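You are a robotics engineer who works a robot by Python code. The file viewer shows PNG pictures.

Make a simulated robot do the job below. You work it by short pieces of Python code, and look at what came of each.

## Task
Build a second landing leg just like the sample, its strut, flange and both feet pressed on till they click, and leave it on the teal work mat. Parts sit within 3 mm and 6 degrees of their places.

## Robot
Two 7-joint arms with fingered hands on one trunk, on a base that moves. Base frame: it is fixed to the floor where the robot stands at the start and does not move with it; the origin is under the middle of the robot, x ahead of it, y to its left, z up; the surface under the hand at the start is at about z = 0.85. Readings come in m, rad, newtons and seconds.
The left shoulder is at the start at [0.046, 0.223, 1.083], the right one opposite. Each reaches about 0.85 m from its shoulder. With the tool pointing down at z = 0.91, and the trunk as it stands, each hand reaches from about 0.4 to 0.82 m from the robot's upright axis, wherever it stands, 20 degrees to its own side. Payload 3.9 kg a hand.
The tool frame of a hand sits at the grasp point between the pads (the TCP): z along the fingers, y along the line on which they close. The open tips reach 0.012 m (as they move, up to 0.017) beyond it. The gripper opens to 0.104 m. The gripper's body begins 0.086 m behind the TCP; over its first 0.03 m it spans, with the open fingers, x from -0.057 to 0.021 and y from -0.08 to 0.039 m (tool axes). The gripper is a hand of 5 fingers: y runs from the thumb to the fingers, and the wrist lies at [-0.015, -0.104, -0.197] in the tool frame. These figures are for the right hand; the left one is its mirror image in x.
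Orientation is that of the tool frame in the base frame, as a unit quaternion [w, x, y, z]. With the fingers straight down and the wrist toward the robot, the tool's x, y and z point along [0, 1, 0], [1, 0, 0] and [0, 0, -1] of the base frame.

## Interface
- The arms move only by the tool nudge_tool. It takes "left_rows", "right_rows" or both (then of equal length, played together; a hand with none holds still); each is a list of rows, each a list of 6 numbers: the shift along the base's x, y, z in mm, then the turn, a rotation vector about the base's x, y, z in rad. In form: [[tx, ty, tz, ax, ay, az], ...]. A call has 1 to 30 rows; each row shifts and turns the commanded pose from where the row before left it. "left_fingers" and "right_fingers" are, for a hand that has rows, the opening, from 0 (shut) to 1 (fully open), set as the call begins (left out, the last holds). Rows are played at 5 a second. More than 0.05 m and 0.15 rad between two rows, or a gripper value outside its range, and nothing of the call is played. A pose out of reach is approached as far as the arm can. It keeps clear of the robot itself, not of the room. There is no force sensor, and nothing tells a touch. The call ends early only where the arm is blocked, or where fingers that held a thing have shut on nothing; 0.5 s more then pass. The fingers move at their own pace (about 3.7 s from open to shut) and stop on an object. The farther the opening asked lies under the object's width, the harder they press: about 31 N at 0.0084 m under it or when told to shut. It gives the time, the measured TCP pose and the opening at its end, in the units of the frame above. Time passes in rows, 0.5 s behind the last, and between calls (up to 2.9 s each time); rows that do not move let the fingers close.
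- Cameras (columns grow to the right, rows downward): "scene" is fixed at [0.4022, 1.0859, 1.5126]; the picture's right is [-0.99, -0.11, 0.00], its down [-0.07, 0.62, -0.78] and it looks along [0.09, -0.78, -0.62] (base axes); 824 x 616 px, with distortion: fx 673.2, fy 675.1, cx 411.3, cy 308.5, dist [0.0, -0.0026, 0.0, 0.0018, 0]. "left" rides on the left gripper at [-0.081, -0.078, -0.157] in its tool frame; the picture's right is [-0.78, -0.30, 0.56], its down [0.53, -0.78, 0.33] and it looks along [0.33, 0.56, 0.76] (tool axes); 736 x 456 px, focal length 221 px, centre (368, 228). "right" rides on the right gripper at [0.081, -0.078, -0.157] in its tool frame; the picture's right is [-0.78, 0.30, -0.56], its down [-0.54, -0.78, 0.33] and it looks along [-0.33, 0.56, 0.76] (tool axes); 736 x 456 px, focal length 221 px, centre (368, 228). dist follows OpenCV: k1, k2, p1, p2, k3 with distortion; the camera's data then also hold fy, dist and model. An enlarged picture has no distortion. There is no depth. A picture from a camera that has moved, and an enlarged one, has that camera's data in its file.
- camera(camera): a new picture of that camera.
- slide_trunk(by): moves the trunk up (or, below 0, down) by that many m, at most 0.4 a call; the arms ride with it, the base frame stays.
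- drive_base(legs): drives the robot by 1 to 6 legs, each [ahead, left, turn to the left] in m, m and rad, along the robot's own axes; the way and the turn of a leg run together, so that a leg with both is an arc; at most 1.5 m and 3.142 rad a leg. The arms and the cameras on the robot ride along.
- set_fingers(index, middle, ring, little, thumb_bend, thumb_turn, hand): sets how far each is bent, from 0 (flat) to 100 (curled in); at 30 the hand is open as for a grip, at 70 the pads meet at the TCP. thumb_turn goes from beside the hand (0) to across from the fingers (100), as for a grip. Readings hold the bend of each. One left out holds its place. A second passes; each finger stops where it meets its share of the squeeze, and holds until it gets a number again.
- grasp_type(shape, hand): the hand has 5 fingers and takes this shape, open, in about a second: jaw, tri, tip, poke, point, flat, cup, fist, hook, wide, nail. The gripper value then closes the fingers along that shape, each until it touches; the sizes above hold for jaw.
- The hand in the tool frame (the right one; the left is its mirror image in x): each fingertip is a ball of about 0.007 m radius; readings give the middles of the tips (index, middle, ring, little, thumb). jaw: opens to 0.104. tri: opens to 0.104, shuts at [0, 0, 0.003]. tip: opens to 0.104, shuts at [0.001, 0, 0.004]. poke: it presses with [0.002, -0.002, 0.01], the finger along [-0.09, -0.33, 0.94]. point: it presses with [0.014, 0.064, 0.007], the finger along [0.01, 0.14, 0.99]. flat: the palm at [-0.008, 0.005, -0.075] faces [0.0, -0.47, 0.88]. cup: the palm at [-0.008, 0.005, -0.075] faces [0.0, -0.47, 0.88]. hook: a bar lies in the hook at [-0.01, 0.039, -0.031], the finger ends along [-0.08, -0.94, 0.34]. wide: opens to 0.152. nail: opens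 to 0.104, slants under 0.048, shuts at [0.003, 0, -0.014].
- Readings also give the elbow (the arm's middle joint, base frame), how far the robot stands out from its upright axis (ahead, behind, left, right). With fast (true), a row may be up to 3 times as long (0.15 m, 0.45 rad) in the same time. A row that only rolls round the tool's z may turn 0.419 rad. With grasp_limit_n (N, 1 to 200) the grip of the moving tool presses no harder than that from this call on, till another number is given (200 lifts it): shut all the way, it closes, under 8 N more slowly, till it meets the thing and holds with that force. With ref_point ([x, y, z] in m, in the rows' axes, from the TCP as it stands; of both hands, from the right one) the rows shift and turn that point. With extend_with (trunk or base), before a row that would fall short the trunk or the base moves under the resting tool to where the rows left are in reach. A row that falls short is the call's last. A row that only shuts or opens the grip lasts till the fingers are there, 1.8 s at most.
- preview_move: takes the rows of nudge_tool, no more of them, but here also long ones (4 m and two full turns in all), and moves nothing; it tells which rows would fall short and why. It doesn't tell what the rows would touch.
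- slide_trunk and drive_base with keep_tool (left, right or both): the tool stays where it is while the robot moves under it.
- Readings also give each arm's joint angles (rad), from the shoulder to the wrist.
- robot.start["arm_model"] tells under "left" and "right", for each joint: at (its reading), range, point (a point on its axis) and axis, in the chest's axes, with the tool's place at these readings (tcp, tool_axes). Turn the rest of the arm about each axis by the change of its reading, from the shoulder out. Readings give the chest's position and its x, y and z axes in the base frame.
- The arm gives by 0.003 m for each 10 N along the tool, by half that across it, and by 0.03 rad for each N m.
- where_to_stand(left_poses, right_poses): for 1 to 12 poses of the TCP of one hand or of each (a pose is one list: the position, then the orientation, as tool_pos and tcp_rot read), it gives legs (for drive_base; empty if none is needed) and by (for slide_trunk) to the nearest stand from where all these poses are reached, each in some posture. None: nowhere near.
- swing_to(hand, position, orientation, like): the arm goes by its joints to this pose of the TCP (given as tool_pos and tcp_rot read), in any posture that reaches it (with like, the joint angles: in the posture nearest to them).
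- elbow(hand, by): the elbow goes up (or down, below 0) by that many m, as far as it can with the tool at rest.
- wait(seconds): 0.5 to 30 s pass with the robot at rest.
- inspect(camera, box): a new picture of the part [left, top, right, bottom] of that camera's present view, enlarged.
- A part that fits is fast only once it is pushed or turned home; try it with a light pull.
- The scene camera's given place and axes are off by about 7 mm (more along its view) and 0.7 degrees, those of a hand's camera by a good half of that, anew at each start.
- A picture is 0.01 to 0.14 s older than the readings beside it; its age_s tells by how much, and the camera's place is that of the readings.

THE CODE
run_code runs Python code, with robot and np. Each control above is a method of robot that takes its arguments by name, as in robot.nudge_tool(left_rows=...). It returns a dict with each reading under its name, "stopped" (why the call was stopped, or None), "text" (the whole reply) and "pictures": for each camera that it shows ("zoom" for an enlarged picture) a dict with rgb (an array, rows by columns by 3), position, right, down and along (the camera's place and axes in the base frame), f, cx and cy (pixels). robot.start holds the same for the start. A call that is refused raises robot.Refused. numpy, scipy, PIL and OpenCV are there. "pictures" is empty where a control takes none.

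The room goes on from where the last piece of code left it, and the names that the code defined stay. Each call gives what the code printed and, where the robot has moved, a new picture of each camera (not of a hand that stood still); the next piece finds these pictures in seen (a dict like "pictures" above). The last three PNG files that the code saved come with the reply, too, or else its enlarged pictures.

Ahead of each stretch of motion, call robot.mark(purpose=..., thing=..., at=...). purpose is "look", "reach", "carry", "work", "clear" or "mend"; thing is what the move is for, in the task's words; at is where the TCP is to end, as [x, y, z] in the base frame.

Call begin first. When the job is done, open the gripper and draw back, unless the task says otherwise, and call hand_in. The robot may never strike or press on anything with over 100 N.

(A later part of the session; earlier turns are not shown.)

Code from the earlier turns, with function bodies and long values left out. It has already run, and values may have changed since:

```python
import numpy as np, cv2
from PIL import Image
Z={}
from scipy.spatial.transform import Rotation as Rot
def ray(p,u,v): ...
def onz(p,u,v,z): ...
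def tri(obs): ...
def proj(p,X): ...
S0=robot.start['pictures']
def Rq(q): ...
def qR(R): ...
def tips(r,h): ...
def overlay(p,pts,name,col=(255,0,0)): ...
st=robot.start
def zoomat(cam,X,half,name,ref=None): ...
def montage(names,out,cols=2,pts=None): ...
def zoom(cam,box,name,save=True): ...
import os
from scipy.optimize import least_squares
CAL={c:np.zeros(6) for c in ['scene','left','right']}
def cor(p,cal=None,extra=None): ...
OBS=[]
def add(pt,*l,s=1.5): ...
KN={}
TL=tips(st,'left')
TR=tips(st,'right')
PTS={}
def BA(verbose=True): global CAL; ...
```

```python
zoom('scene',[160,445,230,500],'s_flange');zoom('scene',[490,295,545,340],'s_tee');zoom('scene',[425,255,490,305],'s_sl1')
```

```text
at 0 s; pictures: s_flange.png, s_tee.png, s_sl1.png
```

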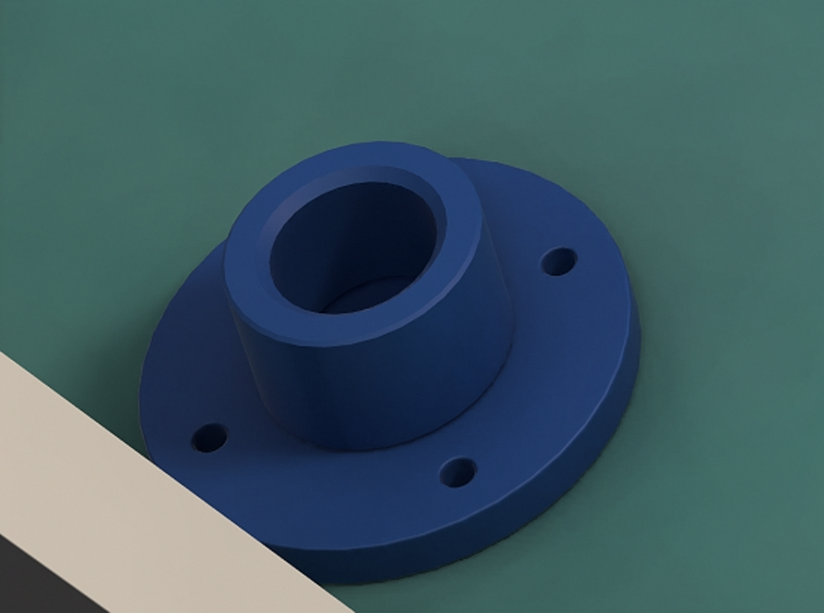

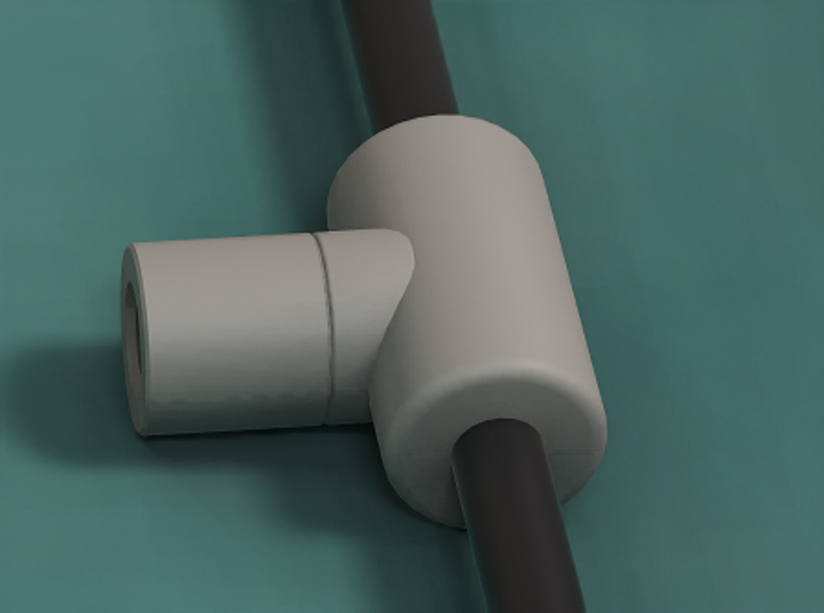

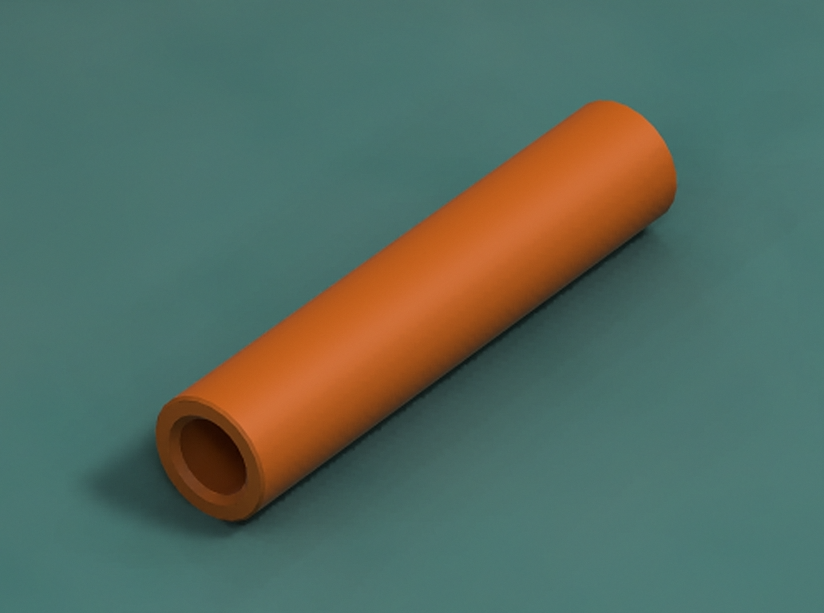

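```python
zoom('scene',[505,350,565,395],'s_tipL');zoom('scene',[0,340,420,616],'s_obst');zoom('left',[60,170,360,400],'l_obst')
```

```text
at 0 s; pictures: s_tipL.png, s_obst.png, l_obst.png
```

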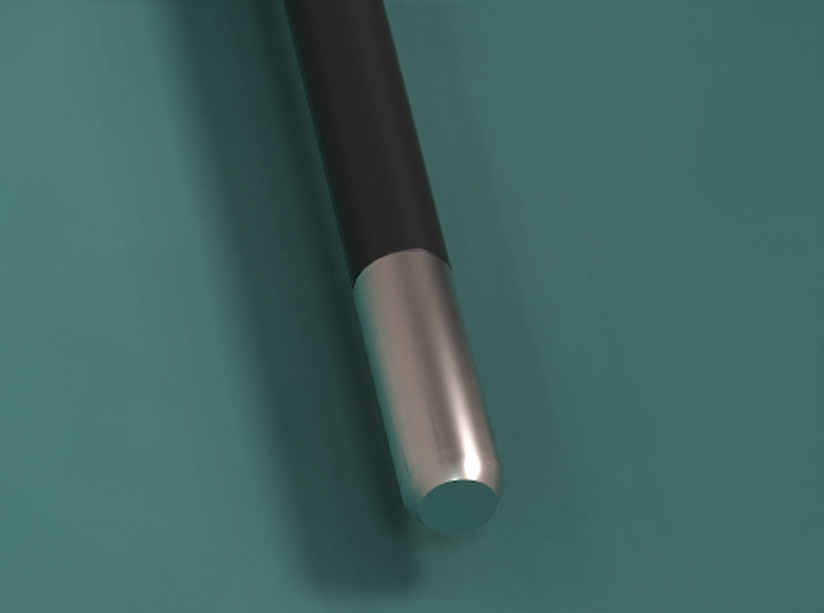

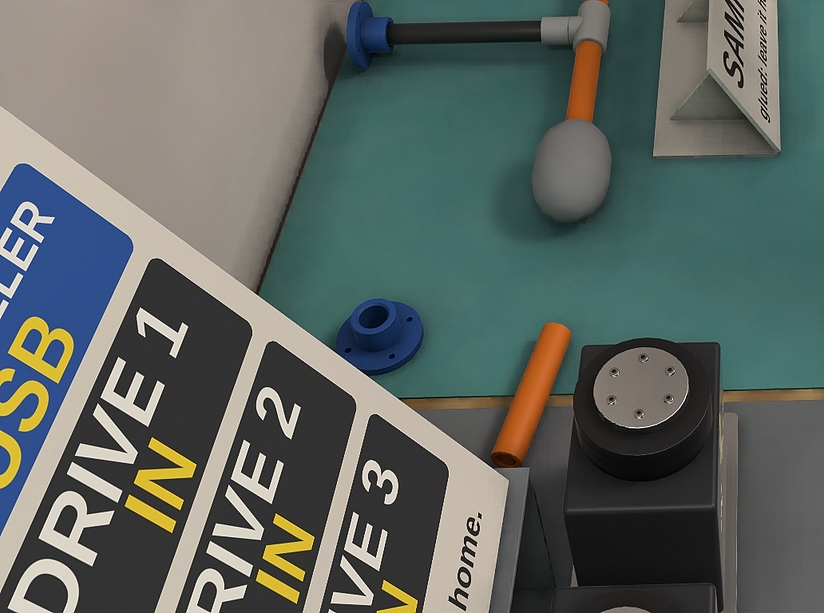

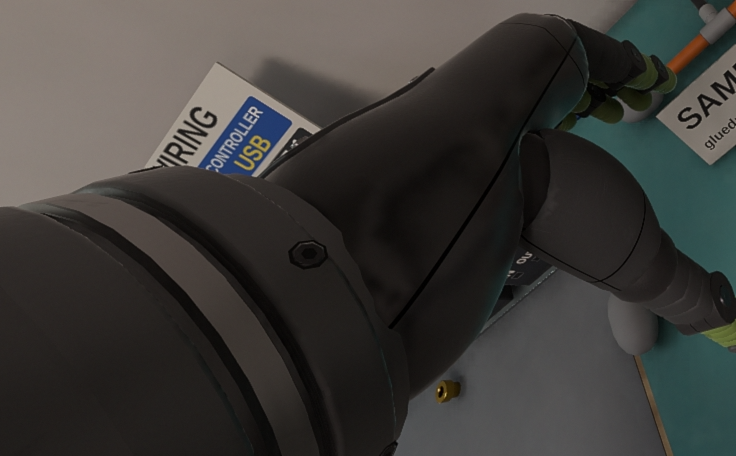

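```python
C=lambda n:cor(Z[n])
def T3(*l): 
    X,e=tri([(C(n),u,v) for n,u,v in l]); return X,e
def wid(n,a,b,X):
    p=C(n);o,d1=ray(p,*a);o,d2=ray(p,*b);return round(1000*np.linalg.norm(X-o)*np.arccos(d1@d2),2)
zt=0.8495
print('bar d',wid('s_tipL',(354,288),(450,266),np.array([.299,.412,.862])),'tip flat',wid('s_tipL',(419,513),(498,501),PTS['barL']))
print('silver start',onz(C('s_tipL'),402,278,.862),onz(C('s_tipL'),458,507,.862))
tc=(PTS['barL']+PTS['barR'])/2
print('tee d',wid('s_tee',(370,400),(588,350),tc+[0,.01,0]),'socket d',wid('s_tee',(140,243),(149,434),tc),'hole',wid('s_tee',(129,282),(137,396),tc))
print('socket mouth',onz(C('s_tee'),134,339,.862),T3(('s_tee',134,339),('l_bar',271,227)),'tee L face',onz(C('s_tee'),497,450,.862),tc)
print('sleeve OD',wid('s_sl1',(185,396),(254,514),PTS['slA']),'ID',wid('s_sl1',(192,420),(233,492),PTS['slA']),'ch',wid('s_sl1',(183,417),(236,505),PTS['slA']))
print('sleeve1',onz(C('s_sl1'),209,460,.8585),onz(C('s_sl1'),626,160,.8585))
print('sleeve2',onz(C('s_fl'),357,453,.8585),onz(C('s_fl'),440,241,.8585))
print('strut d',wid('s_strut',(350,480),(427,478),PTS['strutend']),'pin',wid('s_strut',(356,113),(400,112),np.array([.537,.04,.857])))
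print('strut tip',T3(('s_strut',378,105),('r_parts',538,300),('l_parts',495,221)),'shoulder',T3(('s_strut',380,148),('r_parts',511,291),('l_parts',464,247)))
f1=onz(C('s_foot1'),161,343,.874);print('foot1',f1,onz(C('s_foot1'),636,347,.874),wid('s_foot1',(370,174),(370,518),f1),'face',wid('s_foot1',(161,235),(163,452),f1),'hole',wid('s_foot1',(161,294),(162,396),f1))
print('foot2',T3(('s_foot2',425,305),('r_parts',619,104),('l_parts',284,100)))
fl=onz(C('s_flange'),384,349,.855);print('flange',fl,[onz(C('s_flange'),353,240,z) for z in(.87,.874,.878)])
print('hub',wid('s_flange',(228,288),(478,195),fl+[0,0,.02]),'hole',wid('s_flange',(273,278),(434,217),fl+[0,0,.02]),'ch',wid('s_flange',(261,275),(445,206),fl+[0,0,.02]),'disc',wid('s_flange',(143,440),(622,260),fl))
print('sample foot faces',T3(('s_B',147,108),('l_B',427,60)),T3(('r_B',279,40),('s_B',93,510)))
print('sample hub',T3(('s_sample',186,348),('r_B',662,54),('l_B',219,69)),'socket',T3(('s_sample',378,345),('r_B',572,138),('l_B',275,143)))
print('wiring blue corner',T3(('s_obst',20,163),('l_obst',251,97)),T3(('s_obst',132,243),('l_obst',292,122)))
for z in (.85,.9,.95,1.0): print(z,'sign low corner',onz(C('s_obst'),509,480,z),'motor',onz(C('s_obst'),582,345,z),onz(C('s_obst'),720,342,z),'plate',onz(C('s_obst'),737,413,z))
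for uv in [(218,217),(531,214),(624,500),(130,452)]: print(uv,onz(C('s_0'),*uv,.85))
for uv in [(566,340),(575,390),(590,297),(640,283),(620,450)]: print('base',onz(C('l_0'),*uv,.2))
```

```text
bar d 9.66 tip flat 7.63
silver start [0.2992 0.41   0.862 ] [0.2948 0.4411 0.862 ]
tee d 23.85 socket d 20.9 hole 12.49
socket mouth [0.3507 0.3099 0.862 ] (array([0.3513, 0.3074, 0.8602]), [0.8, 0.8]) tee L face [0.3119 0.3236 0.862 ] [0.3151 0.3017 0.8617]
sleeve OD 17.35 ID 10.52 ch 13.04
sleeve1 [0.4384 0.2504 0.8585] [0.3883 0.1789 0.8585]
sleeve2 [0.5994 0.7006 0.8585] [0.5942 0.616  0.8585]
strut d 15.45 pin 9.74
strut tip (array([0.5375, 0.0391, 0.8568]), [0.5, 1.0, 0.5]) shoulder (array([0.5341, 0.0578, 0.8571]), [0.2, 0.3, 0.4])
foot1 [0.3937 0.5961 0.874 ] [0.3231 0.5884 0.874 ] 49.82 face 31.53 hole 14.82
foot2 (array([0.7057, 0.0592, 0.8731]), [0.5, 1.2, 1.6])
flange [0.6999 0.6279 0.855 ] [array([0.7011, 0.6255, 0.87  ]), array([0.6992, 0.6284, 0.874 ]), array([0.6973, 0.6312, 0.878 ])]
hub 25.55 hole 16.49 ch 18.82 disc 49.8
sample foot faces (array([0.6498, 0.2505, 0.8723]), [0.3, 0.3]) (array([0.6157, 0.4652, 0.8775]), [0.4, 0.4])
sample hub (array([0.7793, 0.3806, 0.8731]), [0.8, 2.0, 1.8]) socket (array([0.671 , 0.365 , 0.8755]), [2.4, 1.3, 1.1])
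wiring blue corner (array([0.6883, 0.8061, 1.1862]), [1.1, 1.1]) (array([0.6654, 0.8022, 1.1456]), [0.3, 0.3])
0.85 sign low corner [0.5974 0.7084 0.85  ] motor [0.5794 0.6172 0.85  ] [0.4978 0.6053 0.85  ] plate [0.4803 0.6524 0.85  ]
0.9 sign low corner [0.5823 0.7367 0.9   ] motor [0.5656 0.6524 0.9   ] [0.4903 0.6414 0.9   ] plate [0.4741 0.6849 0.9   ]
0.95 sign low corner [0.5672 0.7649 0.95  ] motor [0.5519 0.6876 0.95  ] [0.4828 0.6776 0.95  ] plate [0.4679 0.7174 0.95  ]
1.0 sign low corner [0.5521 0.7932 1.    ] motor [0.5381 0.7228 1.    ] [0.4752 0.7137 1.    ] plate [0.4617 0.75   1.    ]
(218, 217) [0.862  0.0667 0.85  ]
(531, 214) [ 0.2914 -0.0165  0.85  ]
(624, 500) [0.2015 0.597  0.85  ]
(130, 452) [0.7903 0.5991 0.85  ]
base [0.1756 0.2015 0.2   ]
base [0.0472 0.2691 0.2   ]
base [0.2661 0.0582 0.2   ]
base [ 0.2529 -0.0757  0.2   ]
base [-0.0982  0.2609  0.2   ]
at 0 s; pictures: none, as the robot has not moved
```

```python
from scipy.ndimage import map_coordinates, gaussian_filter
def unit(v): v=np.array(v,float); return v/np.linalg.norm(v)
def basis(d):
    d=unit(d);e=unit(np.cross(d,[0,0,1] if abs(d[2])<.9 else [1,0,0]));return e,np.cross(d,e)
def circ(c,d,r,n=72):
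    e,f=basis(d);t=np.linspace(0,2*np.pi,n,endpoint=False);return c+r*(np.outer(np.cos(t),e)+np.outer(np.sin(t),f))
FOOT=[(0,.0158),(.009,.0219),(.021,.025),(.042,.025),(.054,.0222),(.0635,.0165),(.0695,.008),(.071,.0005)]
SLV=[(0,.00865),(.086,.00865)]
def hull(p,o,d,prof):
    P=np.concatenate([proj(p,circ(o+unit(d)*s,d,r)) for s,r in prof]).astype(np.float32)
    return cv2.convexHull(P)[:,0]
def draw(n,items,col=(255,255,0)):
    p=C(n);im=p['rgb'].copy()
    for o,d,prof in items:
        if (np.array([o+unit(d)*s for s,r in prof])-p['position']).dot(p['along']).min()<.02: continue
        cv2.polylines(im,[(hull(p,o,d,prof)*16).astype(np.int32)],True,col,1,cv2.LINE_AA,4)
    return im
def mont(ims,out,cols=2):
    H=max(i.shape[0] for i in ims);W=max(i.shape[1] for i in ims);rows=(len(ims)+cols-1)//cols
    M=np.zeros((H*rows,W*min(cols,len(ims)),3),np.uint8)
    for k,i in enumerate(ims): M[(k//cols)*H:(k//cols)*H+i.shape[0],(k%cols)*W:(k%cols)*W+i.shape[1]]=i
    Image.fromarray(M).save(out+'.png')
def silpts(p,o,d,prof,step=8):
    # silhouette samples of a convex solid of revolution: local coords (s, e, f), pixel, outward normal
    d=unit(d);X=np.concatenate([circ(o+d*s,d,r) for s,r in prof]);P=proj(p,X)
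    idx=cv2.convexHull(P.astype(np.float32),returnPoints=False)[:,0];c=P[idx].mean(0);out=[];acc=0
    for i,j in zip(idx,np.roll(idx,-1)):
        L=np.linalg.norm(P[j]-P[i])
        if L<1e-6: continue
        t=(P[j]-P[i])/L;nn=np.array([t[1],-t[0]])
        if nn@(P[i]-c)<0: nn=-nn
        while acc<L:
            Y=X[i]+(X[j]-X[i])*acc/L;out.append(np.r_[Y,proj(p,Y)[0],nn]);acc+=step
        acc-=L
    return np.array(out)
def edges(p,S,rng,test=None,thr=2.0):
    if '_g' not in p: p['_g']=gaussian_filter(p['rgb'].astype(float),(1,1,0))
    g=p['_g'];H,W=g.shape[:2];ts=np.arange(-rng-4,rng+4.01,.5);out=[]
    for s in S:
        U=s[3]+ts*s[5];V=s[4]+ts*s[6]
        if U.min()<0 or V.min()<0 or U.max()>W-1 or V.max()>H-1: continue
        c=np.stack([map_coordinates(g[...,k],[V,U],order=1) for k in range(3)],1)
        G=np.linalg.norm(c[2:]-c[:-2],axis=1);G=np.r_[0,G,0];best=None
        for k in range(8,len(ts)-8):
            if G[k]>=G[k-1] and G[k]>G[k+1] and G[k]>thr and (test is None or test(c[k-7],c[k+7])):
                sc=min(G[k],12)/(1+(ts[k]/rng)**2)
                if best is None or sc>best[0]: best=(sc,k)
        if best:
            k=best[1];w=G[k-2:k+3]**2;t=(ts[k-2:k+3]*w).sum()/w.sum();out.append(np.r_[s[:3],s[3:5]+t*s[5:7],s[5:7]])
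    return np.array(out).reshape(-1,7)
def isgrey(c): return c.max()-c.min()<.13*c.max()+3 and c.max()>45
def isorange(c): return c[0]>1.55*c[1] and c[0]>2.3*c[2] and c[0]>50
def isteal(c): return c[1]>1.25*c[0]
tgrey=lambda a,b:isgrey(a) and not isgrey(b)
torange=lambda a,b:isorange(a) and not isorange(b)
def fit(names,o,d,profs,test=None,rngs=(20,10,5,4),prior=None,sel=None,out='fit',sp=.01,sa=.3):
    o=np.array(o,float);d=unit(d);P={n:C(n) for n in names};o0,d0=o.copy(),d.copy()
    if not isinstance(profs[0],list): profs=[profs]
    for rng in rngs:
        E={}
        for n in names:
            S=np.concatenate([silpts(P[n],o,d,pr) for pr in profs])
            if sel: S=S[[sel(n,(s[:3]-o)@d,s[3],s[4]) for s in S]]
            E[n]=edges(P[n],S,rng,test)
        e,f=basis(d)
        def tf(x): return o+x[:3],Rot.from_rotvec(x[3]*e+x[4]*f).as_matrix()
        def res(x):
            o2,R=tf(x);r=[((proj(P[n],o2+(E[n][:,:3]-o)@R.T)-E[n][:,3:5])*E[n][:,5:7]).sum(1) for n in names if len(E[n])]
            r.append((o2-o0)/sp);r.append((R@d-d0)/sa)
            if prior: r.append(np.tile(np.atleast_1d(prior(o2,R@d)),30))
            return np.concatenate(r)
        s=least_squares(res,np.zeros(5),x_scale=[.001]*3+[.02]*2,loss='cauchy',f_scale=max(1,rng/4))
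        o,R=tf(s.x);d=R@d
    ims=[]
    for n in names:
        im=draw(n,[(o,d,pr) for pr in profs])
        for q in E[n]: cv2.circle(im,(int(round(q[3])),int(round(q[4]))),1,(255,0,0),-1)
        ims.append(im)
    if out: mont(ims,out)
    print('fit',o,d,'n',[len(E[n]) for n in names],'med',np.median(np.abs(s.fun)).round(2))
    return o,d
F1=fit(['s_foot1'],f1,[-.0706,-.0077,0],FOOT,tgrey,prior=lambda o,d:[(o[2]-.8745)/.0005,d[2]/.01],out='fit1')
F2=fit(['s_foot2','r_parts','l_parts'],[.712,.025,.874],[-.2,1,0],FOOT,tgrey,rngs=(30,20,10,5,4),out='fit2')
zoom('scene',[270,0,520,210],'s_W',False);zoom('right',[330,120,560,430],'r_W',False);mont([Z['s_W']['rgb'],Z['r_W']['rgb']],'m')
```

```text
fit [0.3937 0.5965 0.8745] [-0.9936 -0.1134 -0.0002] n [163] med 0.16
fit [0.7147 0.0283 0.8724] [-0.2688  0.9629  0.0246] n [100, 34, 42] med 0.42
at 0 s; pictures: fit1.png, fit2.png, m.png
```

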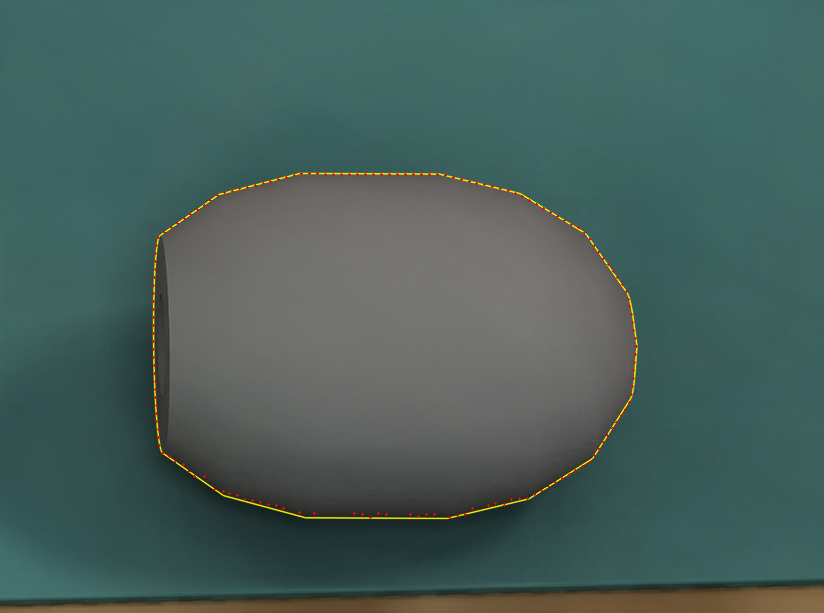

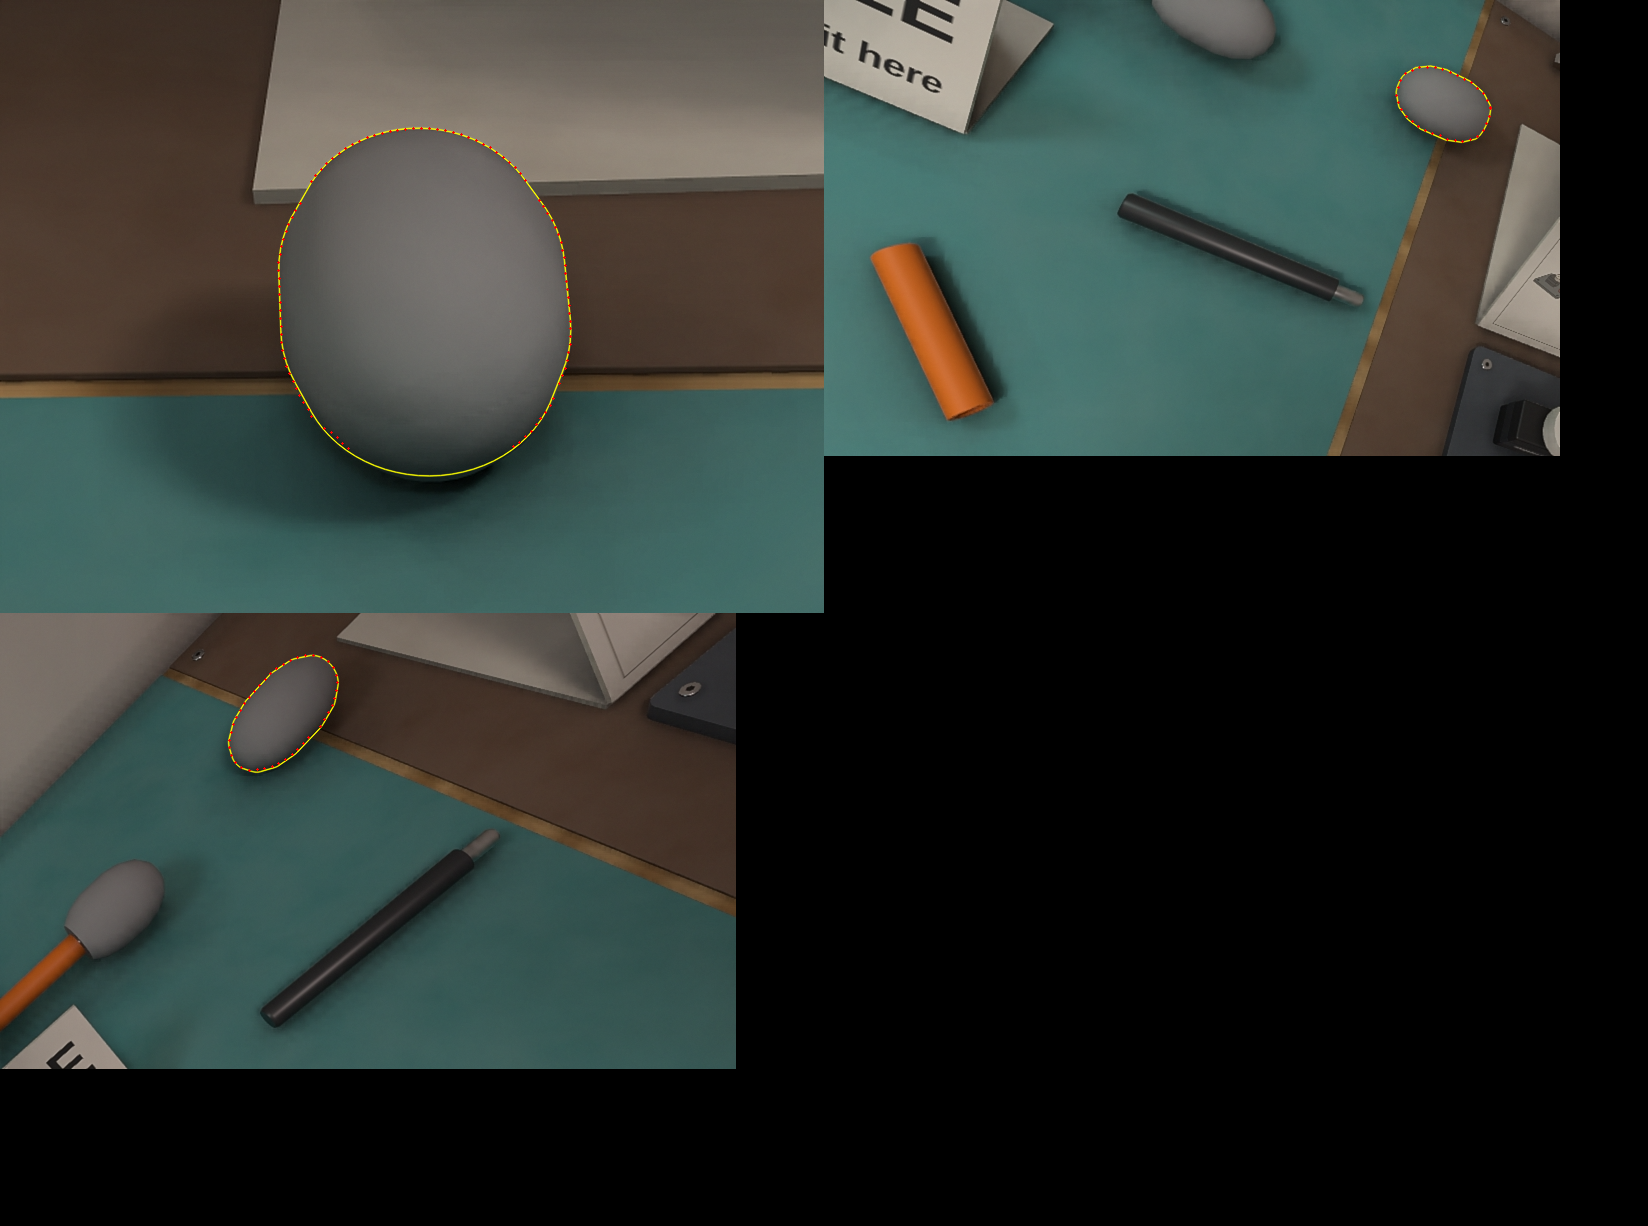

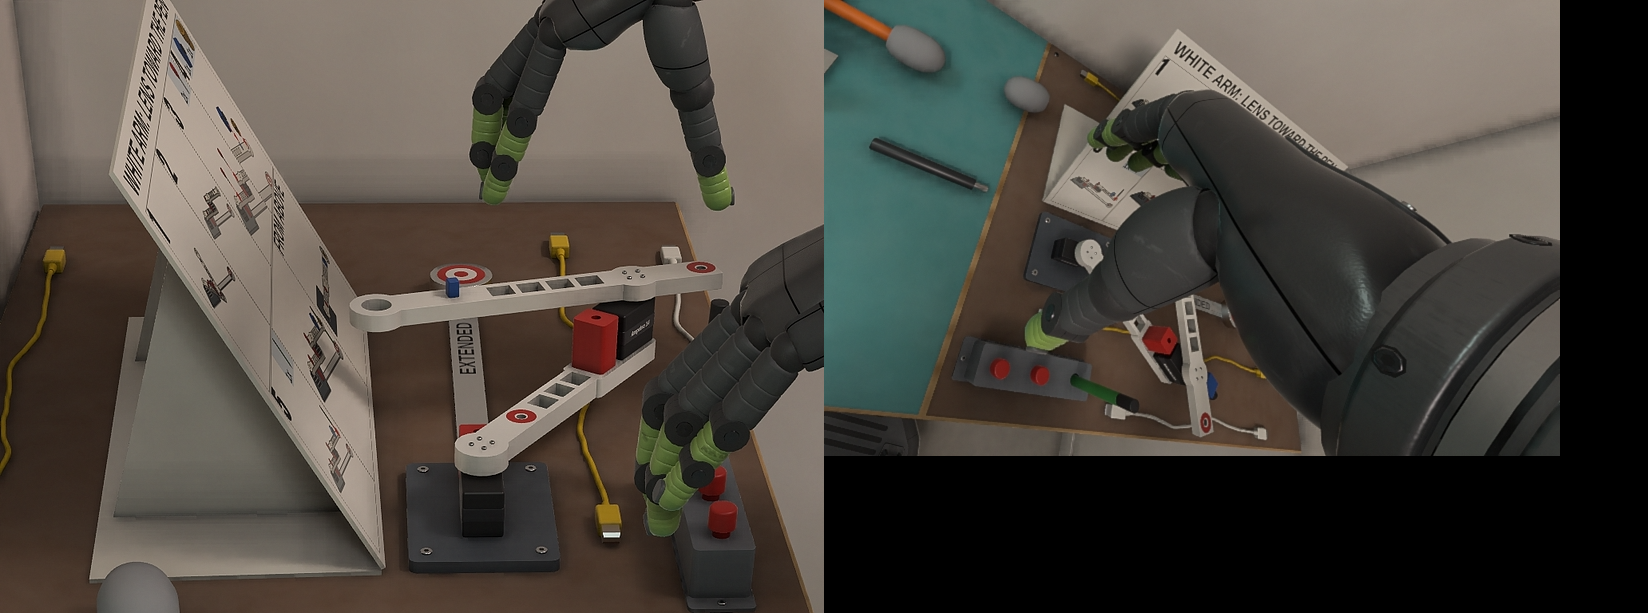

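```python
print('tall sign top',T3(('s_W',114,174),('r_W',1177-824,30)),'bottom',T3(('s_W',384,568),('r_W',1044-824,199)))
print('pen top',T3(('s_lh',235,33),('r_A',571,414)),'white arm',T3(('s_W',702,267),('r_A',708,441)),'button',T3(('s_A',636,255),('r_A',311,344)))
R0=np.array([[0,1,0],[1,0,0],[0,0,-1.]])
def rot(ax,deg): return Rot.from_rotvec(unit(ax)*np.radians(deg)).as_matrix()
def ori(yaw,pitch=0,tilt=0):
    # tilt: about the tool's y axis
    return rot([0,0,1],yaw)@rot([0,1,0],-pitch)@R0@rot([0,1,0],tilt)
AM=robot.start['arm_model']
def chest(r): return np.array(r['chest position']),np.array(r['chest axes']).T
def fk(h,q,ch):
    m=AM[h];R=np.eye(3);t=np.zeros(3);J=[]
    for i in range(7):
        p=np.array(m['point'][i]);J.append(R@p+t)
        Ri=Rot.from_rotvec(unit(m['axis'][i])*(q[i]-m['at'][i])).as_matrix()
        t=t+R@(p-Ri@p);R=R@Ri
    return ch[0]+ch[1]@(R@m['tcp']+t),ch[1]@R@np.array(m['tool_axes']).T,ch[0]+np.array(J)@ch[1].T
for h in AM: 
    a=fk(h,st[h+'_joint angles'],chest(st));print(a[0],a[1].round(3).tolist(),a[2][[1,3,5]])
def ik(h,P,R,q0,ch,w=.01):
    lo,hi=np.array(AM[h]['range']).T
    def res(q):
        p,Rr,J=fk(h,q,ch);return np.r_[(p-P)*10,Rot.from_matrix(Rr@R.T).as_rotvec()*3,w*(q-q0)]
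    s=least_squares(res,np.clip(q0,lo+.03,hi-.03),bounds=(lo+.02,hi-.02))
    return s.x,np.linalg.norm(s.fun[:3])*100,np.degrees(np.linalg.norm(s.fun[3:6])/3),fk(h,s.x,ch)[2]
LP={'bar':([.307,.356,.863],ori(8.2)),'sl1':([.423,.228,.863],ori(-35)),'f2':([.706,.058,.877],ori(15.6,0,-25)),'sl2':([.598,.672,.863],ori(-3.5)),
'f1':([.362,.593,.877],ori(96.5,0,-25)),'strut':([.5295,.0935,.862],ori(8.4)),'fl':([.70,.628,.947],ori(-90+50,0,-90))}
print(ori(0,0,-25),ori(-40,0,-90),ori(-40,0,90))
for k,(P,R) in LP.items():
    q,e1,e2,J=ik('left',np.array(P),R,np.array(st['left_joint angles']),chest(st))
    r=robot.where_to_stand(left_poses=[list(P)+qR(R)])
    print(k,q.round(2),round(e1,1),round(e2,1),'elbow',J[3].round(2),r['text'])
```

```text
tall sign top (array([ 0.7159, -0.0186,  1.1131]), [0.1, 0.1]) bottom (array([ 0.5696, -0.0434,  0.8562]), [1.6, 1.6])
pen top (array([ 0.3645, -0.1625,  0.998 ]), [0.2, 0.2]) white arm (array([ 0.3767, -0.314 ,  0.962 ]), [2.3, 2.3]) button (array([ 0.352 , -0.0556,  0.9069]), [0.1, 0.1])
[0.3321 0.3464 1.1297] [[0.0, 1.0, 0.0], [1.0, -0.0, 0.002], [0.002, 0.0, -1.0]] [[0.0458 0.2234 1.0823]
 [0.0174 0.5318 1.1911]
 [0.2277 0.361  1.327 ]]
[0.4338 0.033  1.1387] [[0.0, 1.0, -0.0], [1.0, -0.0, 0.001], [0.001, -0.0, -1.0]] [[ 0.0458 -0.2227  1.0823]
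 [ 0.3142 -0.276   1.2635]
 [ 0.3294  0.0179  1.3359]]
[[ 0.      1.      0.    ]
 [ 0.9063  0.     -0.4226]
 [-0.4226  0.     -0.9063]] [[ 0.      0.766  -0.6428]
 [ 0.     -0.6428 -0.766 ]
 [-1.      0.     -0.    ]] [[ 0.      0.766   0.6428]
 [ 0.     -0.6428  0.766 ]
 [ 1.      0.     -0.    ]]
bar [-0.24  0.94  0.64  2.49  0.98 -1.62  0.56] 23.2 3.1 elbow [-0.01  0.49  0.9 ] legs: []
by: 0.1
sl1 [-0.59  2.08  0.47  2.24  1.29 -0.51  0.61] 0.0 0.0 elbow [0.17 0.51 1.2 ] legs: []
by: 0.0
f2 [-1.13  2.55  1.03  1.56  1.12 -0.59  1.75] 77.7 5.4 elbow [0.32 0.39 1.16] legs: []
by: -0.1
sl2 [ 1.56  0.83 -0.44  0.13  1.05 -1.14 -0.93] 12.7 1.7 elbow [0.27 0.46 1.07] legs: [[0.075, 0.15, 0.0]]
by: 0.0
f1 [ 0.57  1.95 -0.83  2.11  0.85 -1.16  2.49] 0.0 0.0 elbow [0.01 0.53 1.18] legs: []
by: 0.0
strut [-1.13  2.55  1.13  1.96  1.03 -1.18  1.68] 21.3 2.7 elbow [0.32 0.39 1.16] legs: []
by: 0.0
fl [ 1.41  0.83 -0.5   0.13  2.14 -1.88 -0.14] 234.1 29.1 elbow [0.27 0.46 1.03] legs: [[0.0, 0.75, 0.0], [0.0, 0.0, -1.047]]
by: 0.0
at 0 s; pictures: scene
```

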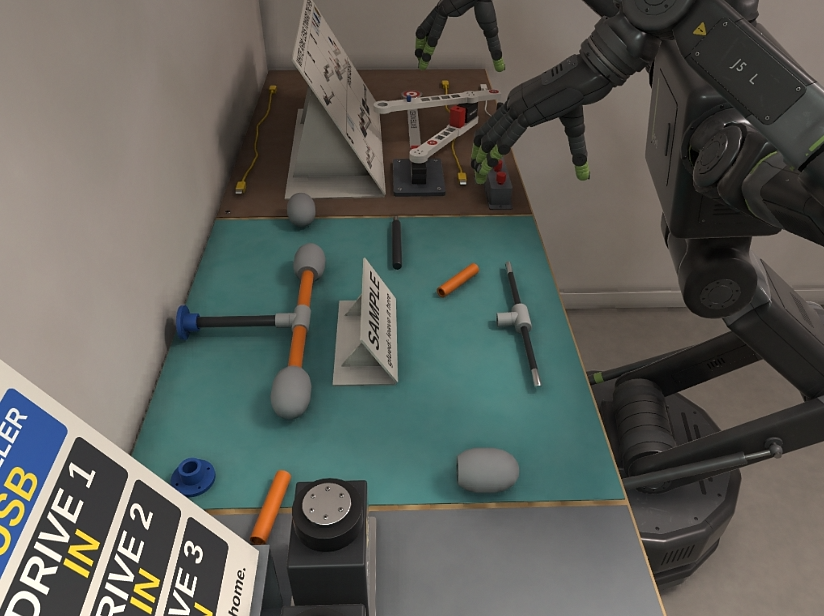

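```python
from scipy.spatial.transform import Slerp
CMD={h:(np.array(st[h+'_tool_pos']),R0.copy()) for h in ['left','right']}
LAST=dict(st)
def path(h,wps,blend=.5):
    # dense path through waypoints with rounded corners; each leg gets equal parameter range
    W=[CMD[h]]+[(np.array(p,float),R) for p,R in wps];N=60
    t=np.linspace(0,len(W)-1,N*(len(W)-1)+1);k=np.arange(len(W))
    P=np.stack([np.interp(t,k,[w[0][i] for w in W]) for i in range(3)],1)
    Q=Slerp(k,Rot.from_matrix([w[1] for w in W]))(t).as_quat()
    for i in range(1,len(Q)):
        if Q[i]@Q[i-1]<0: Q[i]*=-1
    X=np.c_[P,Q];m=int(N*blend)
    if m>0:
        Y=X.copy()
        for j in range(1,len(W)-1):
            u=np.linspace(0,1,2*m+1)[:,None];Y[j*N-m:j*N+m+1]=(1-u)**2*X[j*N-m]+2*u*(1-u)*X[j*N]+u*u*X[j*N+m]
        X=Y
    return X[:,:3],Rot.from_quat(X[:,3:])
def plan(left=None,right=None,v=.035,w=.12,n=None,blend=.5,ease=True):
    D={h:path(h,x,blend) for h,x in(('left',left),('right',right)) if x}
    M=max(len(d[0]) for d in D.values());u=np.linspace(0,1,M);c=np.zeros(M-1)
    def at(h,uu):
        P,Q=D[h];k=np.linspace(0,1,len(P));return np.stack([np.interp(uu,k,P[:,i]) for i in range(3)],1),Slerp(k,Q)(np.clip(uu,0,1))
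    for h in D:
        P,Q=at(h,u);c=np.maximum(c,np.maximum(np.linalg.norm(np.diff(P,axis=0),axis=1)/v,(Q[1:]*Q[:-1].inv()).magnitude()/w))
    s=np.r_[0,np.cumsum(c+1e-9)]
    if n is None: n=max(2,int(np.ceil(s[-1]+(1.7 if ease else 0))))
    sp=np.ones(n)
    if ease and n>=3:
        sp[0]=sp[-1]=.4
        if n>=5: sp[1]=sp[-2]=.75
    uu=np.interp(np.r_[0,np.cumsum(sp)]/sp.sum()*s[-1],s,u);out={}
    for h in D:
        P,Q=at(h,uu);out[h]=dict(P=P,R=Q.as_matrix(),rows=np.c_[np.diff(P,axis=0)*1000,(Q[1:]*Q[:-1].inv()).as_rotvec()])
    return out
def meas(h,r=None):
    r=r or LAST;return np.array(r[h+'_tool_pos']),Rq(r[h+'_tcp_rot'])
def upd(r):
    LAST.update({k:v for k,v in r.items() if k!='pictures'});return r
def report(hs=('left','right')):
    print('t',LAST['t'],'stopped',LAST['stopped'])
    for h in hs:
        p,R=meas(h);print(h,p,'err mm',((p-CMD[h][0])*1000).round(1),'deg',np.degrees(Rot.from_matrix(R@CMD[h][1].T).as_rotvec()).round(2),'w',LAST[h+'_gripper_width'],'bend',LAST[h+'_bend'],'q',np.round(LAST[h+'_joint angles'],2),'elb',np.round(LAST[h+'_elbow'],2))
def preview(pl):
    r=robot.preview_move(**{h+'_rows':d['rows'][:30].tolist() for h,d in pl.items()});print(len(list(pl.values())[0]['rows']),'rows:',r['text']);return r
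def go(pl,quiet=False,**kw):
    n=len(list(pl.values())[0]['rows'])
    for i in range(0,n,30):
        r=upd(robot.nudge_tool(**{h+'_rows':d['rows'][i:i+30].tolist() for h,d in pl.items()},**kw))
        j=min(n,i+30)
        for h,d in pl.items(): CMD[h]=(d['P'][j].copy(),d['R'][j].copy())
        if r['stopped']: print('STOPPED',r['text']);break
    if not quiet: report(pl.keys())
    return r
def hold(h,n=1): return {h:dict(P=np.tile(CMD[h][0],(n+1,1)),R=np.tile(CMD[h][1],(n+1,1,1)),rows=np.zeros((n,6)))}
def iks(h,P,R,ch,N=12):
    rng=np.random.default_rng(0);lo,hi=np.array(AM[h]['range']).T;out=[]
    for i in range(N):
        q0=np.array([rng.uniform(0,2.3),rng.uniform(0,1.3),rng.uniform(-1.5,.5),1.5,rng.uniform(-2,2),rng.uniform(-1.5,1.5),rng.uniform(-2,2)])
        q,e1,e2,J=ik(h,np.array(P),R,q0,ch)
        if e1<1 and e2<.5: out.append((min((q-lo).min(),(hi-q).min()),q,J))
    out.sort(key=lambda x:-x[0]);return out
ch=chest(st)
tests={'L bar':('left',[.306,.361,.863],ori(8.2,-10)),'L f2':('left',*LP['f2']),
'L hand':('left',[.44,.17,1.03],ori(30,-30)),'R hand':('right',[.47,.12,1.03],ori(30,60)),
'L ins':('left',[.37,.293,1.03],ori(30,0)),'L ins foot':('left',[.40,.24,1.03],ori(30,0,-25))}
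for k,(h,P,R) in tests.items():
    o=iks(h,P,R,ch);print(k,len(o),robot.where_to_stand(**{h+'_poses':[list(P)+qR(R)]})['text'].replace('\n',' '))
    for m,q,J in o[:3]: print('   ',round(m,2),q.round(2),J[3].round(2),J[5].round(2))
r=preview(plan(left=[([.306,.361,.863],ori(8.2,-10))]));print(r.keys())
r=preview(plan(right=[([.42,.09,1.06],ori(30,60))]))
```

```text
L bar 0 legs: [] by: 0.0
L f2 10 legs: [] by: -0.1
    0.72 [ 1.36  0.32 -1.05  1.19  0.74 -1.14  1.19] [0.35 0.31 0.99] [0.58 0.12 1.05]
    0.71 [ 1.35  0.31 -1.04  1.19  0.73 -1.14  1.19] [0.35 0.31 0.98] [0.58 0.12 1.05]
    0.68 [ 1.56  0.38 -1.43  1.19 -2.18  0.98 -1.79] [0.35 0.33 1.04] [0.58 0.12 1.05]
L hand 8 legs: [] by: 0.0
    0.33 [ 2.24  0.75 -1.75  1.77  1.87 -1.68  1.52] [0.27 0.43 1.21] [0.44 0.19 1.25]
    0.05 [ 1.88  0.73 -1.27  1.77 -1.47  1.96 -1.56] [0.3  0.43 1.14] [0.44 0.19 1.25]
    0.02 [-0.51  2.55  0.84  1.77  2.16 -1.35  1.37] [0.22 0.39 1.3 ] [0.44 0.19 1.25]
R hand 11 legs: [] by: 0.0
    0.33 [ 1.15  0.24 -1.26  2.18 -0.35 -1.24  1.16] [ 0.33 -0.28  0.92] [ 0.28 -0.    1.04]
    0.33 [ 0.96  0.16 -1.09  2.18 -0.37 -1.16  0.94] [ 0.29 -0.26  0.87] [ 0.28 -0.    1.04]
    0.33 [ 0.86  0.1  -1.01  2.18 -0.37 -1.12  0.82] [ 0.27 -0.24  0.85] [ 0.28 -0.    1.04]
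L ins 9 legs: [] by: 0.0
    0.13 [ 0.1   2.28  0.41  2.39  1.63 -1.23  1.6 ] [0.07 0.47 1.3 ] [0.27 0.25 1.23]
    0.13 [ 0.17  2.41  0.28  2.39  1.68 -1.08  1.59] [0.05 0.44 1.33] [0.27 0.25 1.23]
    0.13 [ 0.17  2.42  0.28  2.39  1.68 -1.07  1.59] [0.05 0.44 1.33] [0.27 0.25 1.23]
L ins foot 10 legs: [] by: 0.0
    0.06 [ 1.43  1.21 -0.71  2.45 -1.87  1.73 -1.4 ] [0.17 0.53 1.06] [0.26 0.27 1.2 ]
    0.06 [ 1.67  1.28 -0.99  2.45 -1.84  1.62 -1.37] [0.16 0.53 1.09] [0.26 0.27 1.2 ]
    0.06 [ 1.83  1.31 -1.16  2.45  1.31 -1.57  1.78] [0.15 0.53 1.1 ] [0.26 0.27 1.2 ]
10 rows: every row is in reach
left fingertips at the last pose, as now bent (base frame): [[0.363, 0.362, 0.851], [0.361, 0.379, 0.85], [0.36, 0.396, 0.854], [0.359, 0.411, 0.873], [0.248, 0.352, 0.872]]
dict_keys(['stopped', 'text', 'every row is in reach', 'left fingertips at the last pose, as now bent (base frame)', 'pictures'])
12 rows: right hand would fall short: row 12 (row 12: the arm would meet the robot's body; short by 0.003 m and 0.035 rad; another posture of the arm reaches the last pose; with extend_with the robot looks for a place from which the rows are in reach)
right fingertips at the last pose, as now bent (base frame): [[0.443, 0.11, 1.11], [0.453, 0.096, 1.111], [0.458, 0.08, 1.113], [0.451, 0.058, 1.12], [0.395, 0.075, 1.009]]
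at 0 s; pictures: scene
```

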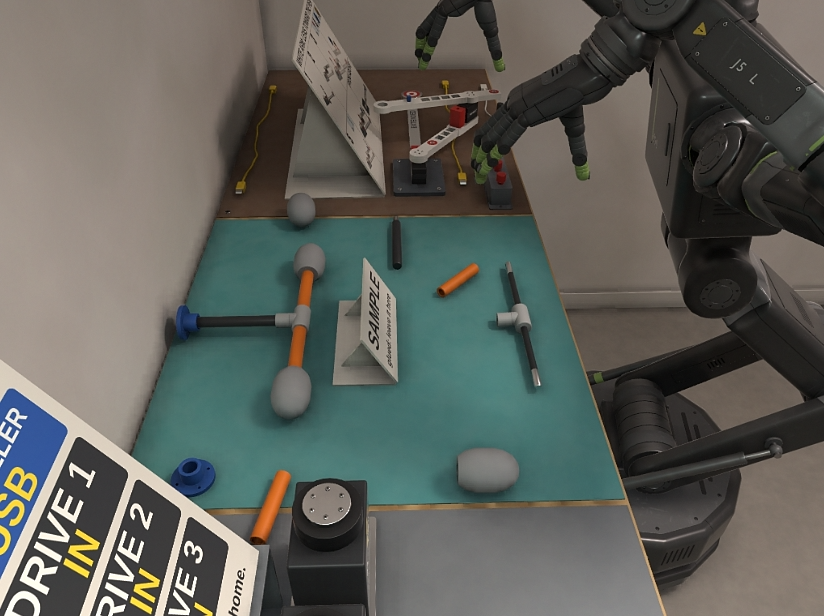

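```python
def longrows(h,wps):
    W=[CMD[h]]
    for w in wps: W.append(W[-1] if w is None else (np.array(w[0],float),w[1]))
    return [np.r_[(b[0]-a[0])*1000,Rot.from_matrix(b[1]@a[1].T).as_rotvec()].tolist() for a,b in zip(W,W[1:])]
def pv(seq):
    r=robot.preview_move(left_rows=longrows('left',[s[0] for s in seq]),right_rows=longrows('right',[s[1] for s in seq]))
    return ' | '.join(l for l in r['text'].split('\n') if 'fingertips' not in l).replace('; with extend_with the robot looks for a place from which the rows are in reach','')
up=np.array([0,0,1.])
barpick=(np.array([.306,.361,.863]),ori(8.2,-5))
for T in ([.48,.10,1.05],[.52,.12,1.05],[.50,.16,1.05],[.52,.12,1.10]):
  for yaw in (15,30,45):
    T=np.array(T);RR=ori(yaw,50);RL=ori(yaw,-35);a=RR[:,0]
    seq=[(barpick,None),((barpick[0]+.08*up,barpick[1]),None),((T+.06*a,RL),(T-.05*RR[:,2],RR)),(None,(T,RR)),((T+.1*a-.05*RL[:,2],RL),None),
      (([.423,.228,.98],ori(-35)),None),(LP['sl1'],None),((T+.22*a,ori(yaw,-10)),None),((T+.085*a,ori(yaw,-10)),None)]
    print(T,yaw,pv(seq))
```

```text
[0.48 0.1  1.05] 15 left hand would fall short: row 1, 2 (row 1: joint 4 at its end (1 is at the shoulder); short by 0.08 m and 0.052 rad; another posture of the arm reaches the last pose)
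[0.48 0.1  1.05] 30 left hand would fall short: row 1, 2 (row 1: joint 4 at its end (1 is at the shoulder); short by 0.08 m and 0.052 rad; another posture of the arm reaches the last pose) | right hand would fall short: row 4, 5, 6, 7, 8, 9 (row 4: joint 5 at its end (1 is at the shoulder); short by 0.037 m and 0.0 rad; another posture of the arm reaches the last pose)
[0.48 0.1  1.05] 45 left hand would fall short: row 1, 2 (row 1: joint 4 at its end (1 is at the shoulder); short by 0.08 m and 0.052 rad; another posture of the arm reaches the last pose)
[0.52 0.12 1.05] 15 left hand would fall short: row 1, 2 (row 1: joint 4 at its end (1 is at the shoulder); short by 0.08 m and 0.052 rad; another posture of the arm reaches the last pose)
[0.52 0.12 1.05] 30 left hand would fall short: row 1, 2 (row 1: joint 4 at its end (1 is at the shoulder); short by 0.08 m and 0.052 rad; another posture of the arm reaches the last pose) | right hand would fall short: row 4, 5, 6, 7, 8, 9 (row 4: joint 5 at its end (1 is at the shoulder); short by 0.042 m and 0.017 rad; another posture of the arm reaches the last pose)
[0.52 0.12 1.05] 45 left hand would fall short: row 1, 2 (row 1: joint 4 at its end (1 is at the shoulder); short by 0.08 m and 0.052 rad; another posture of the arm reaches the last pose)
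[0.5  0.16 1.05] 15 left hand would fall short: row 1, 2 (row 1: joint 4 at its end (1 is at the shoulder); short by 0.08 m and 0.052 rad; another posture of the arm reaches the last pose)
[0.5  0.16 1.05] 30 left hand would fall short: row 1, 2 (row 1: joint 4 at its end (1 is at the shoulder); short by 0.08 m and 0.052 rad; another posture of the arm reaches the last pose)
[0.5  0.16 1.05] 45 left hand would fall short: row 1, 2 (row 1: joint 4 at its end (1 is at the shoulder); short by 0.08 m and 0.052 rad; another posture of the arm reaches the last pose) | right hand would fall short: row 4, 5, 6, 7, 8, 9 (row 4: joint 5 at its end (1 is at the shoulder); short by 0.035 m and 0.0 rad; another posture of the arm reaches the last pose)
[0.52 0.12 1.1 ] 15 left hand would fall short: row 1, 2, 3, 4, 5 (row 1: joint 4 at its end (1 is at the shoulder); short by 0.08 m and 0.052 rad; another posture of the arm reaches the last pose)
[0.52 0.12 1.1 ] 30 left hand would fall short: row 1, 2 (row 1: joint 4 at its end (1 is at the shoulder); short by 0.08 m and 0.052 rad; another posture of the arm reaches the last pose)
[0.52 0.12 1.1 ] 45 left hand would fall short: row 1, 2 (row 1: joint 4 at its end (1 is at the shoulder); short by 0.08 m and 0.052 rad; another posture of the arm reaches the last pose)
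at 0 s; pictures: scene
```

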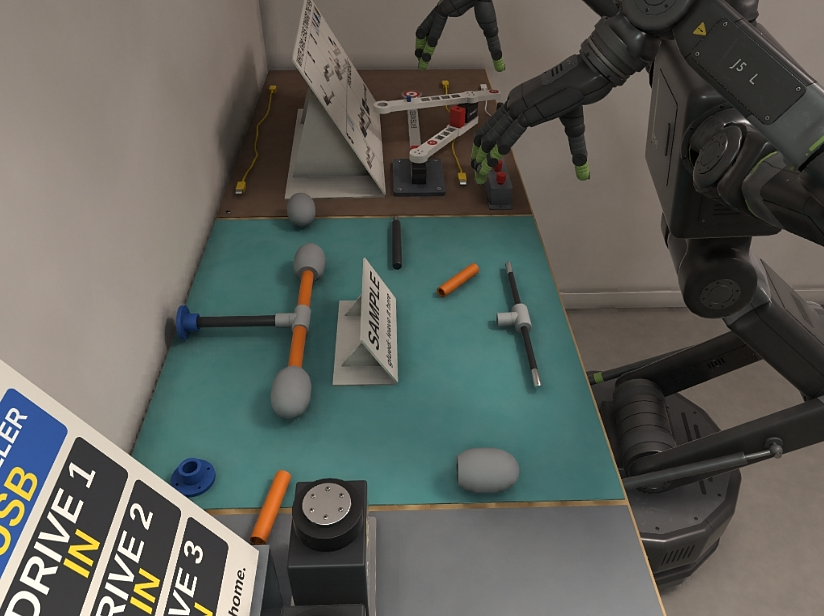

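```python
def jac(h,q,ch):
    m=AM[h];R=np.eye(3);t=np.zeros(3);A=[];Pp=[]
    for i in range(7):
        p=np.array(m['point'][i]);ax=unit(m['axis'][i]);Pp.append(R@p+t);A.append(R@ax)
        Ri=cv2.Rodrigues(ax*(q[i]-m['at'][i]))[0];t=t+R@(p-Ri@p);R=R@Ri
    P=ch[0]+ch[1]@(R@m['tcp']+t);Pp=ch[0]+np.array(Pp)@ch[1].T;A=np.array(A)@ch[1].T
    return P,ch[1]@R@np.array(m['tool_axes']).T,np.r_[np.cross(A,P-Pp).T,A.T],Pp
def track(h,wps,ch,q=None,k=.02):
    q=np.array(LAST[h+'_joint angles'] if q is None else q,float);lo,hi=np.array(AM[h]['range']).T;out=[]
    P0,Rr0,_,_=jac(h,q,ch);W=[(P0,Rr0)]+[(np.array(p,float),R) for p,R in wps]
    for a,b in zip(W,W[1:]):
        rv=Rot.from_matrix(b[1]@a[1].T).as_rotvec();n=int(max(np.linalg.norm(b[0]-a[0])/.01,np.linalg.norm(rv)/.04))+3
        for u in np.r_[np.linspace(0,1,n)[1:],1,1]:
            Pt=a[0]+u*(b[0]-a[0]);Rt=cv2.Rodrigues(rv*u)[0]@a[1]
            for it in range(2):
                P,R,J,Pp=jac(h,q,ch);e=np.r_[Pt-P,Rot.from_matrix(Rt@R.T).as_rotvec()]
                Ji=J.T@np.linalg.inv(J@J.T+1e-5*np.eye(6));x=(2*q-lo-hi)/(hi-lo)
                q=np.clip(q+np.clip(Ji@e-(np.eye(7)-Ji@J)@(k*x**5*4),-.15,.15),lo,hi)
        out.append((q.copy(),np.linalg.norm(e[:3])*1000,Pp[3],Pp[5],min((q-lo).min(),(hi-q).min())))
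    return out
def show(o,lab=''):
    for q,e,el,wr,m in o: print(lab,q.round(2),'err %.0f'%e,'elb',el.round(2),'wr',wr.round(2),'m %.2f'%m)
ch2=(ch[0]+[0,0,.08],ch[1])
for T in ([.48,.14,1.03],[.46,.22,1.03]):
  for yaw,th in ((15,45),(50,45),(75,40),(95,35)):
    T=np.array(T);RR=ori(yaw,th);RL=ori(yaw,th-85);a=RR[:,0]
    print(T,yaw,th)
    show(track('right',[(T,RR)],ch2),'  R')
    show(track('left',[LP['bar'],(T+.06*a,RL)],ch2)[1:],'  L')
show(track('left',[LP['bar']],ch2))
```

```text
[0.48 0.14 1.03] 15 45
  R [ 2.13 -0.15 -2.11  1.98 -2.75  1.55 -0.87] err 0 elb [ 0.34 -0.16  1.29] wr [0.28 0.07 1.1 ] m 0.11
  L [ 1.64  0.73 -1.22  1.6   1.59 -1.91  1.13] err 0 elb [0.3  0.43 1.15] wr [0.51 0.22 1.25] m 0.10
[0.48 0.14 1.03] 50 45
  R [ 1.31  0.4  -1.39  2.03 -2.86  0.77 -1.99] err 31 elb [ 0.34 -0.33  1.06] wr [ 0.35 -0.03  1.1 ] m 0.00
  L [ 1.6   0.83 -1.17  1.83  1.65 -1.89  1.88] err 0 elb [0.28 0.45 1.14] wr [0.45 0.22 1.25] m 0.11
[0.48 0.14 1.03] 75 40
  R [ 1.76  0.44 -1.8   1.78 -2.29  0.02 -2.4 ] err 0 elb [ 0.35 -0.35  1.18] wr [ 0.44 -0.06  1.11] m 0.57
  L [ 1.58  0.88 -1.16  1.95  1.72 -1.8   2.4 ] err 0 elb [0.27 0.46 1.14] wr [0.42 0.22 1.24] m 0.21
[0.48 0.14 1.03] 95 35
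  R [ 1.12  0.07 -0.68  1.39 -1.54  1.2  -3.  ] err 35 elb [ 0.33 -0.23  1.  ] wr [ 0.53 -0.05  1.14] m 0.00
  L [ 1.54  0.9  -1.13  2.06  1.71 -1.69  2.82] err 0 elb [0.26 0.47 1.14] wr [0.4  0.22 1.24] m 0.18
[0.46 0.22 1.03] 15 45
  R [ 2.13 -0.38 -2.05  1.75 -2.62  1.54 -0.9 ] err 0 elb [ 0.32 -0.08  1.28] wr [0.26 0.15 1.1 ] m 0.02
  L [ 1.54  0.91 -1.07  1.66  1.55 -1.98  0.99] err 0 elb [0.26 0.47 1.14] wr [0.49 0.3  1.25] m 0.03
[0.46 0.22 1.03] 50 45
  R [ 1.59  0.15 -1.68  1.92 -2.86  0.91 -1.58] err 51 elb [ 0.37 -0.25  1.13] wr [0.33 0.05 1.1 ] m 0.00
  L [ 1.47  1.02 -0.99  1.88  1.63 -1.96  1.72] err 0 elb [0.23 0.49 1.13] wr [0.43 0.3  1.25] m 0.04
[0.46 0.22 1.03] 75 40
  R [ 1.64  0.24 -1.65  1.69 -2.46  0.2  -2.3 ] err 0 elb [ 0.37 -0.28  1.14] wr [0.42 0.02 1.11] m 0.41
  L [ 1.44  1.09 -0.98  1.99  1.73 -1.87  2.23] err 0 elb [0.21 0.51 1.13] wr [0.4  0.3  1.24] m 0.14
[0.46 0.22 1.03] 95 35
  R [ 1.2  -0.03 -0.87  1.32 -1.54  1.01 -3.  ] err 33 elb [ 0.34 -0.2   1.02] wr [0.5  0.03 1.14] m 0.00
  L [ 1.37  1.13 -0.92  2.1   1.75 -1.75  2.63] err 0 elb [0.2  0.51 1.12] wr [0.38 0.3  1.24] m 0.26
 [-0.51  0.83  0.48  2.51  0.64 -1.34  0.59] err 7 elb [-0.07  0.47  0.98] wr [0.2  0.36 1.06] m 0.00
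at 0 s; pictures: none, as the robot has not moved
```

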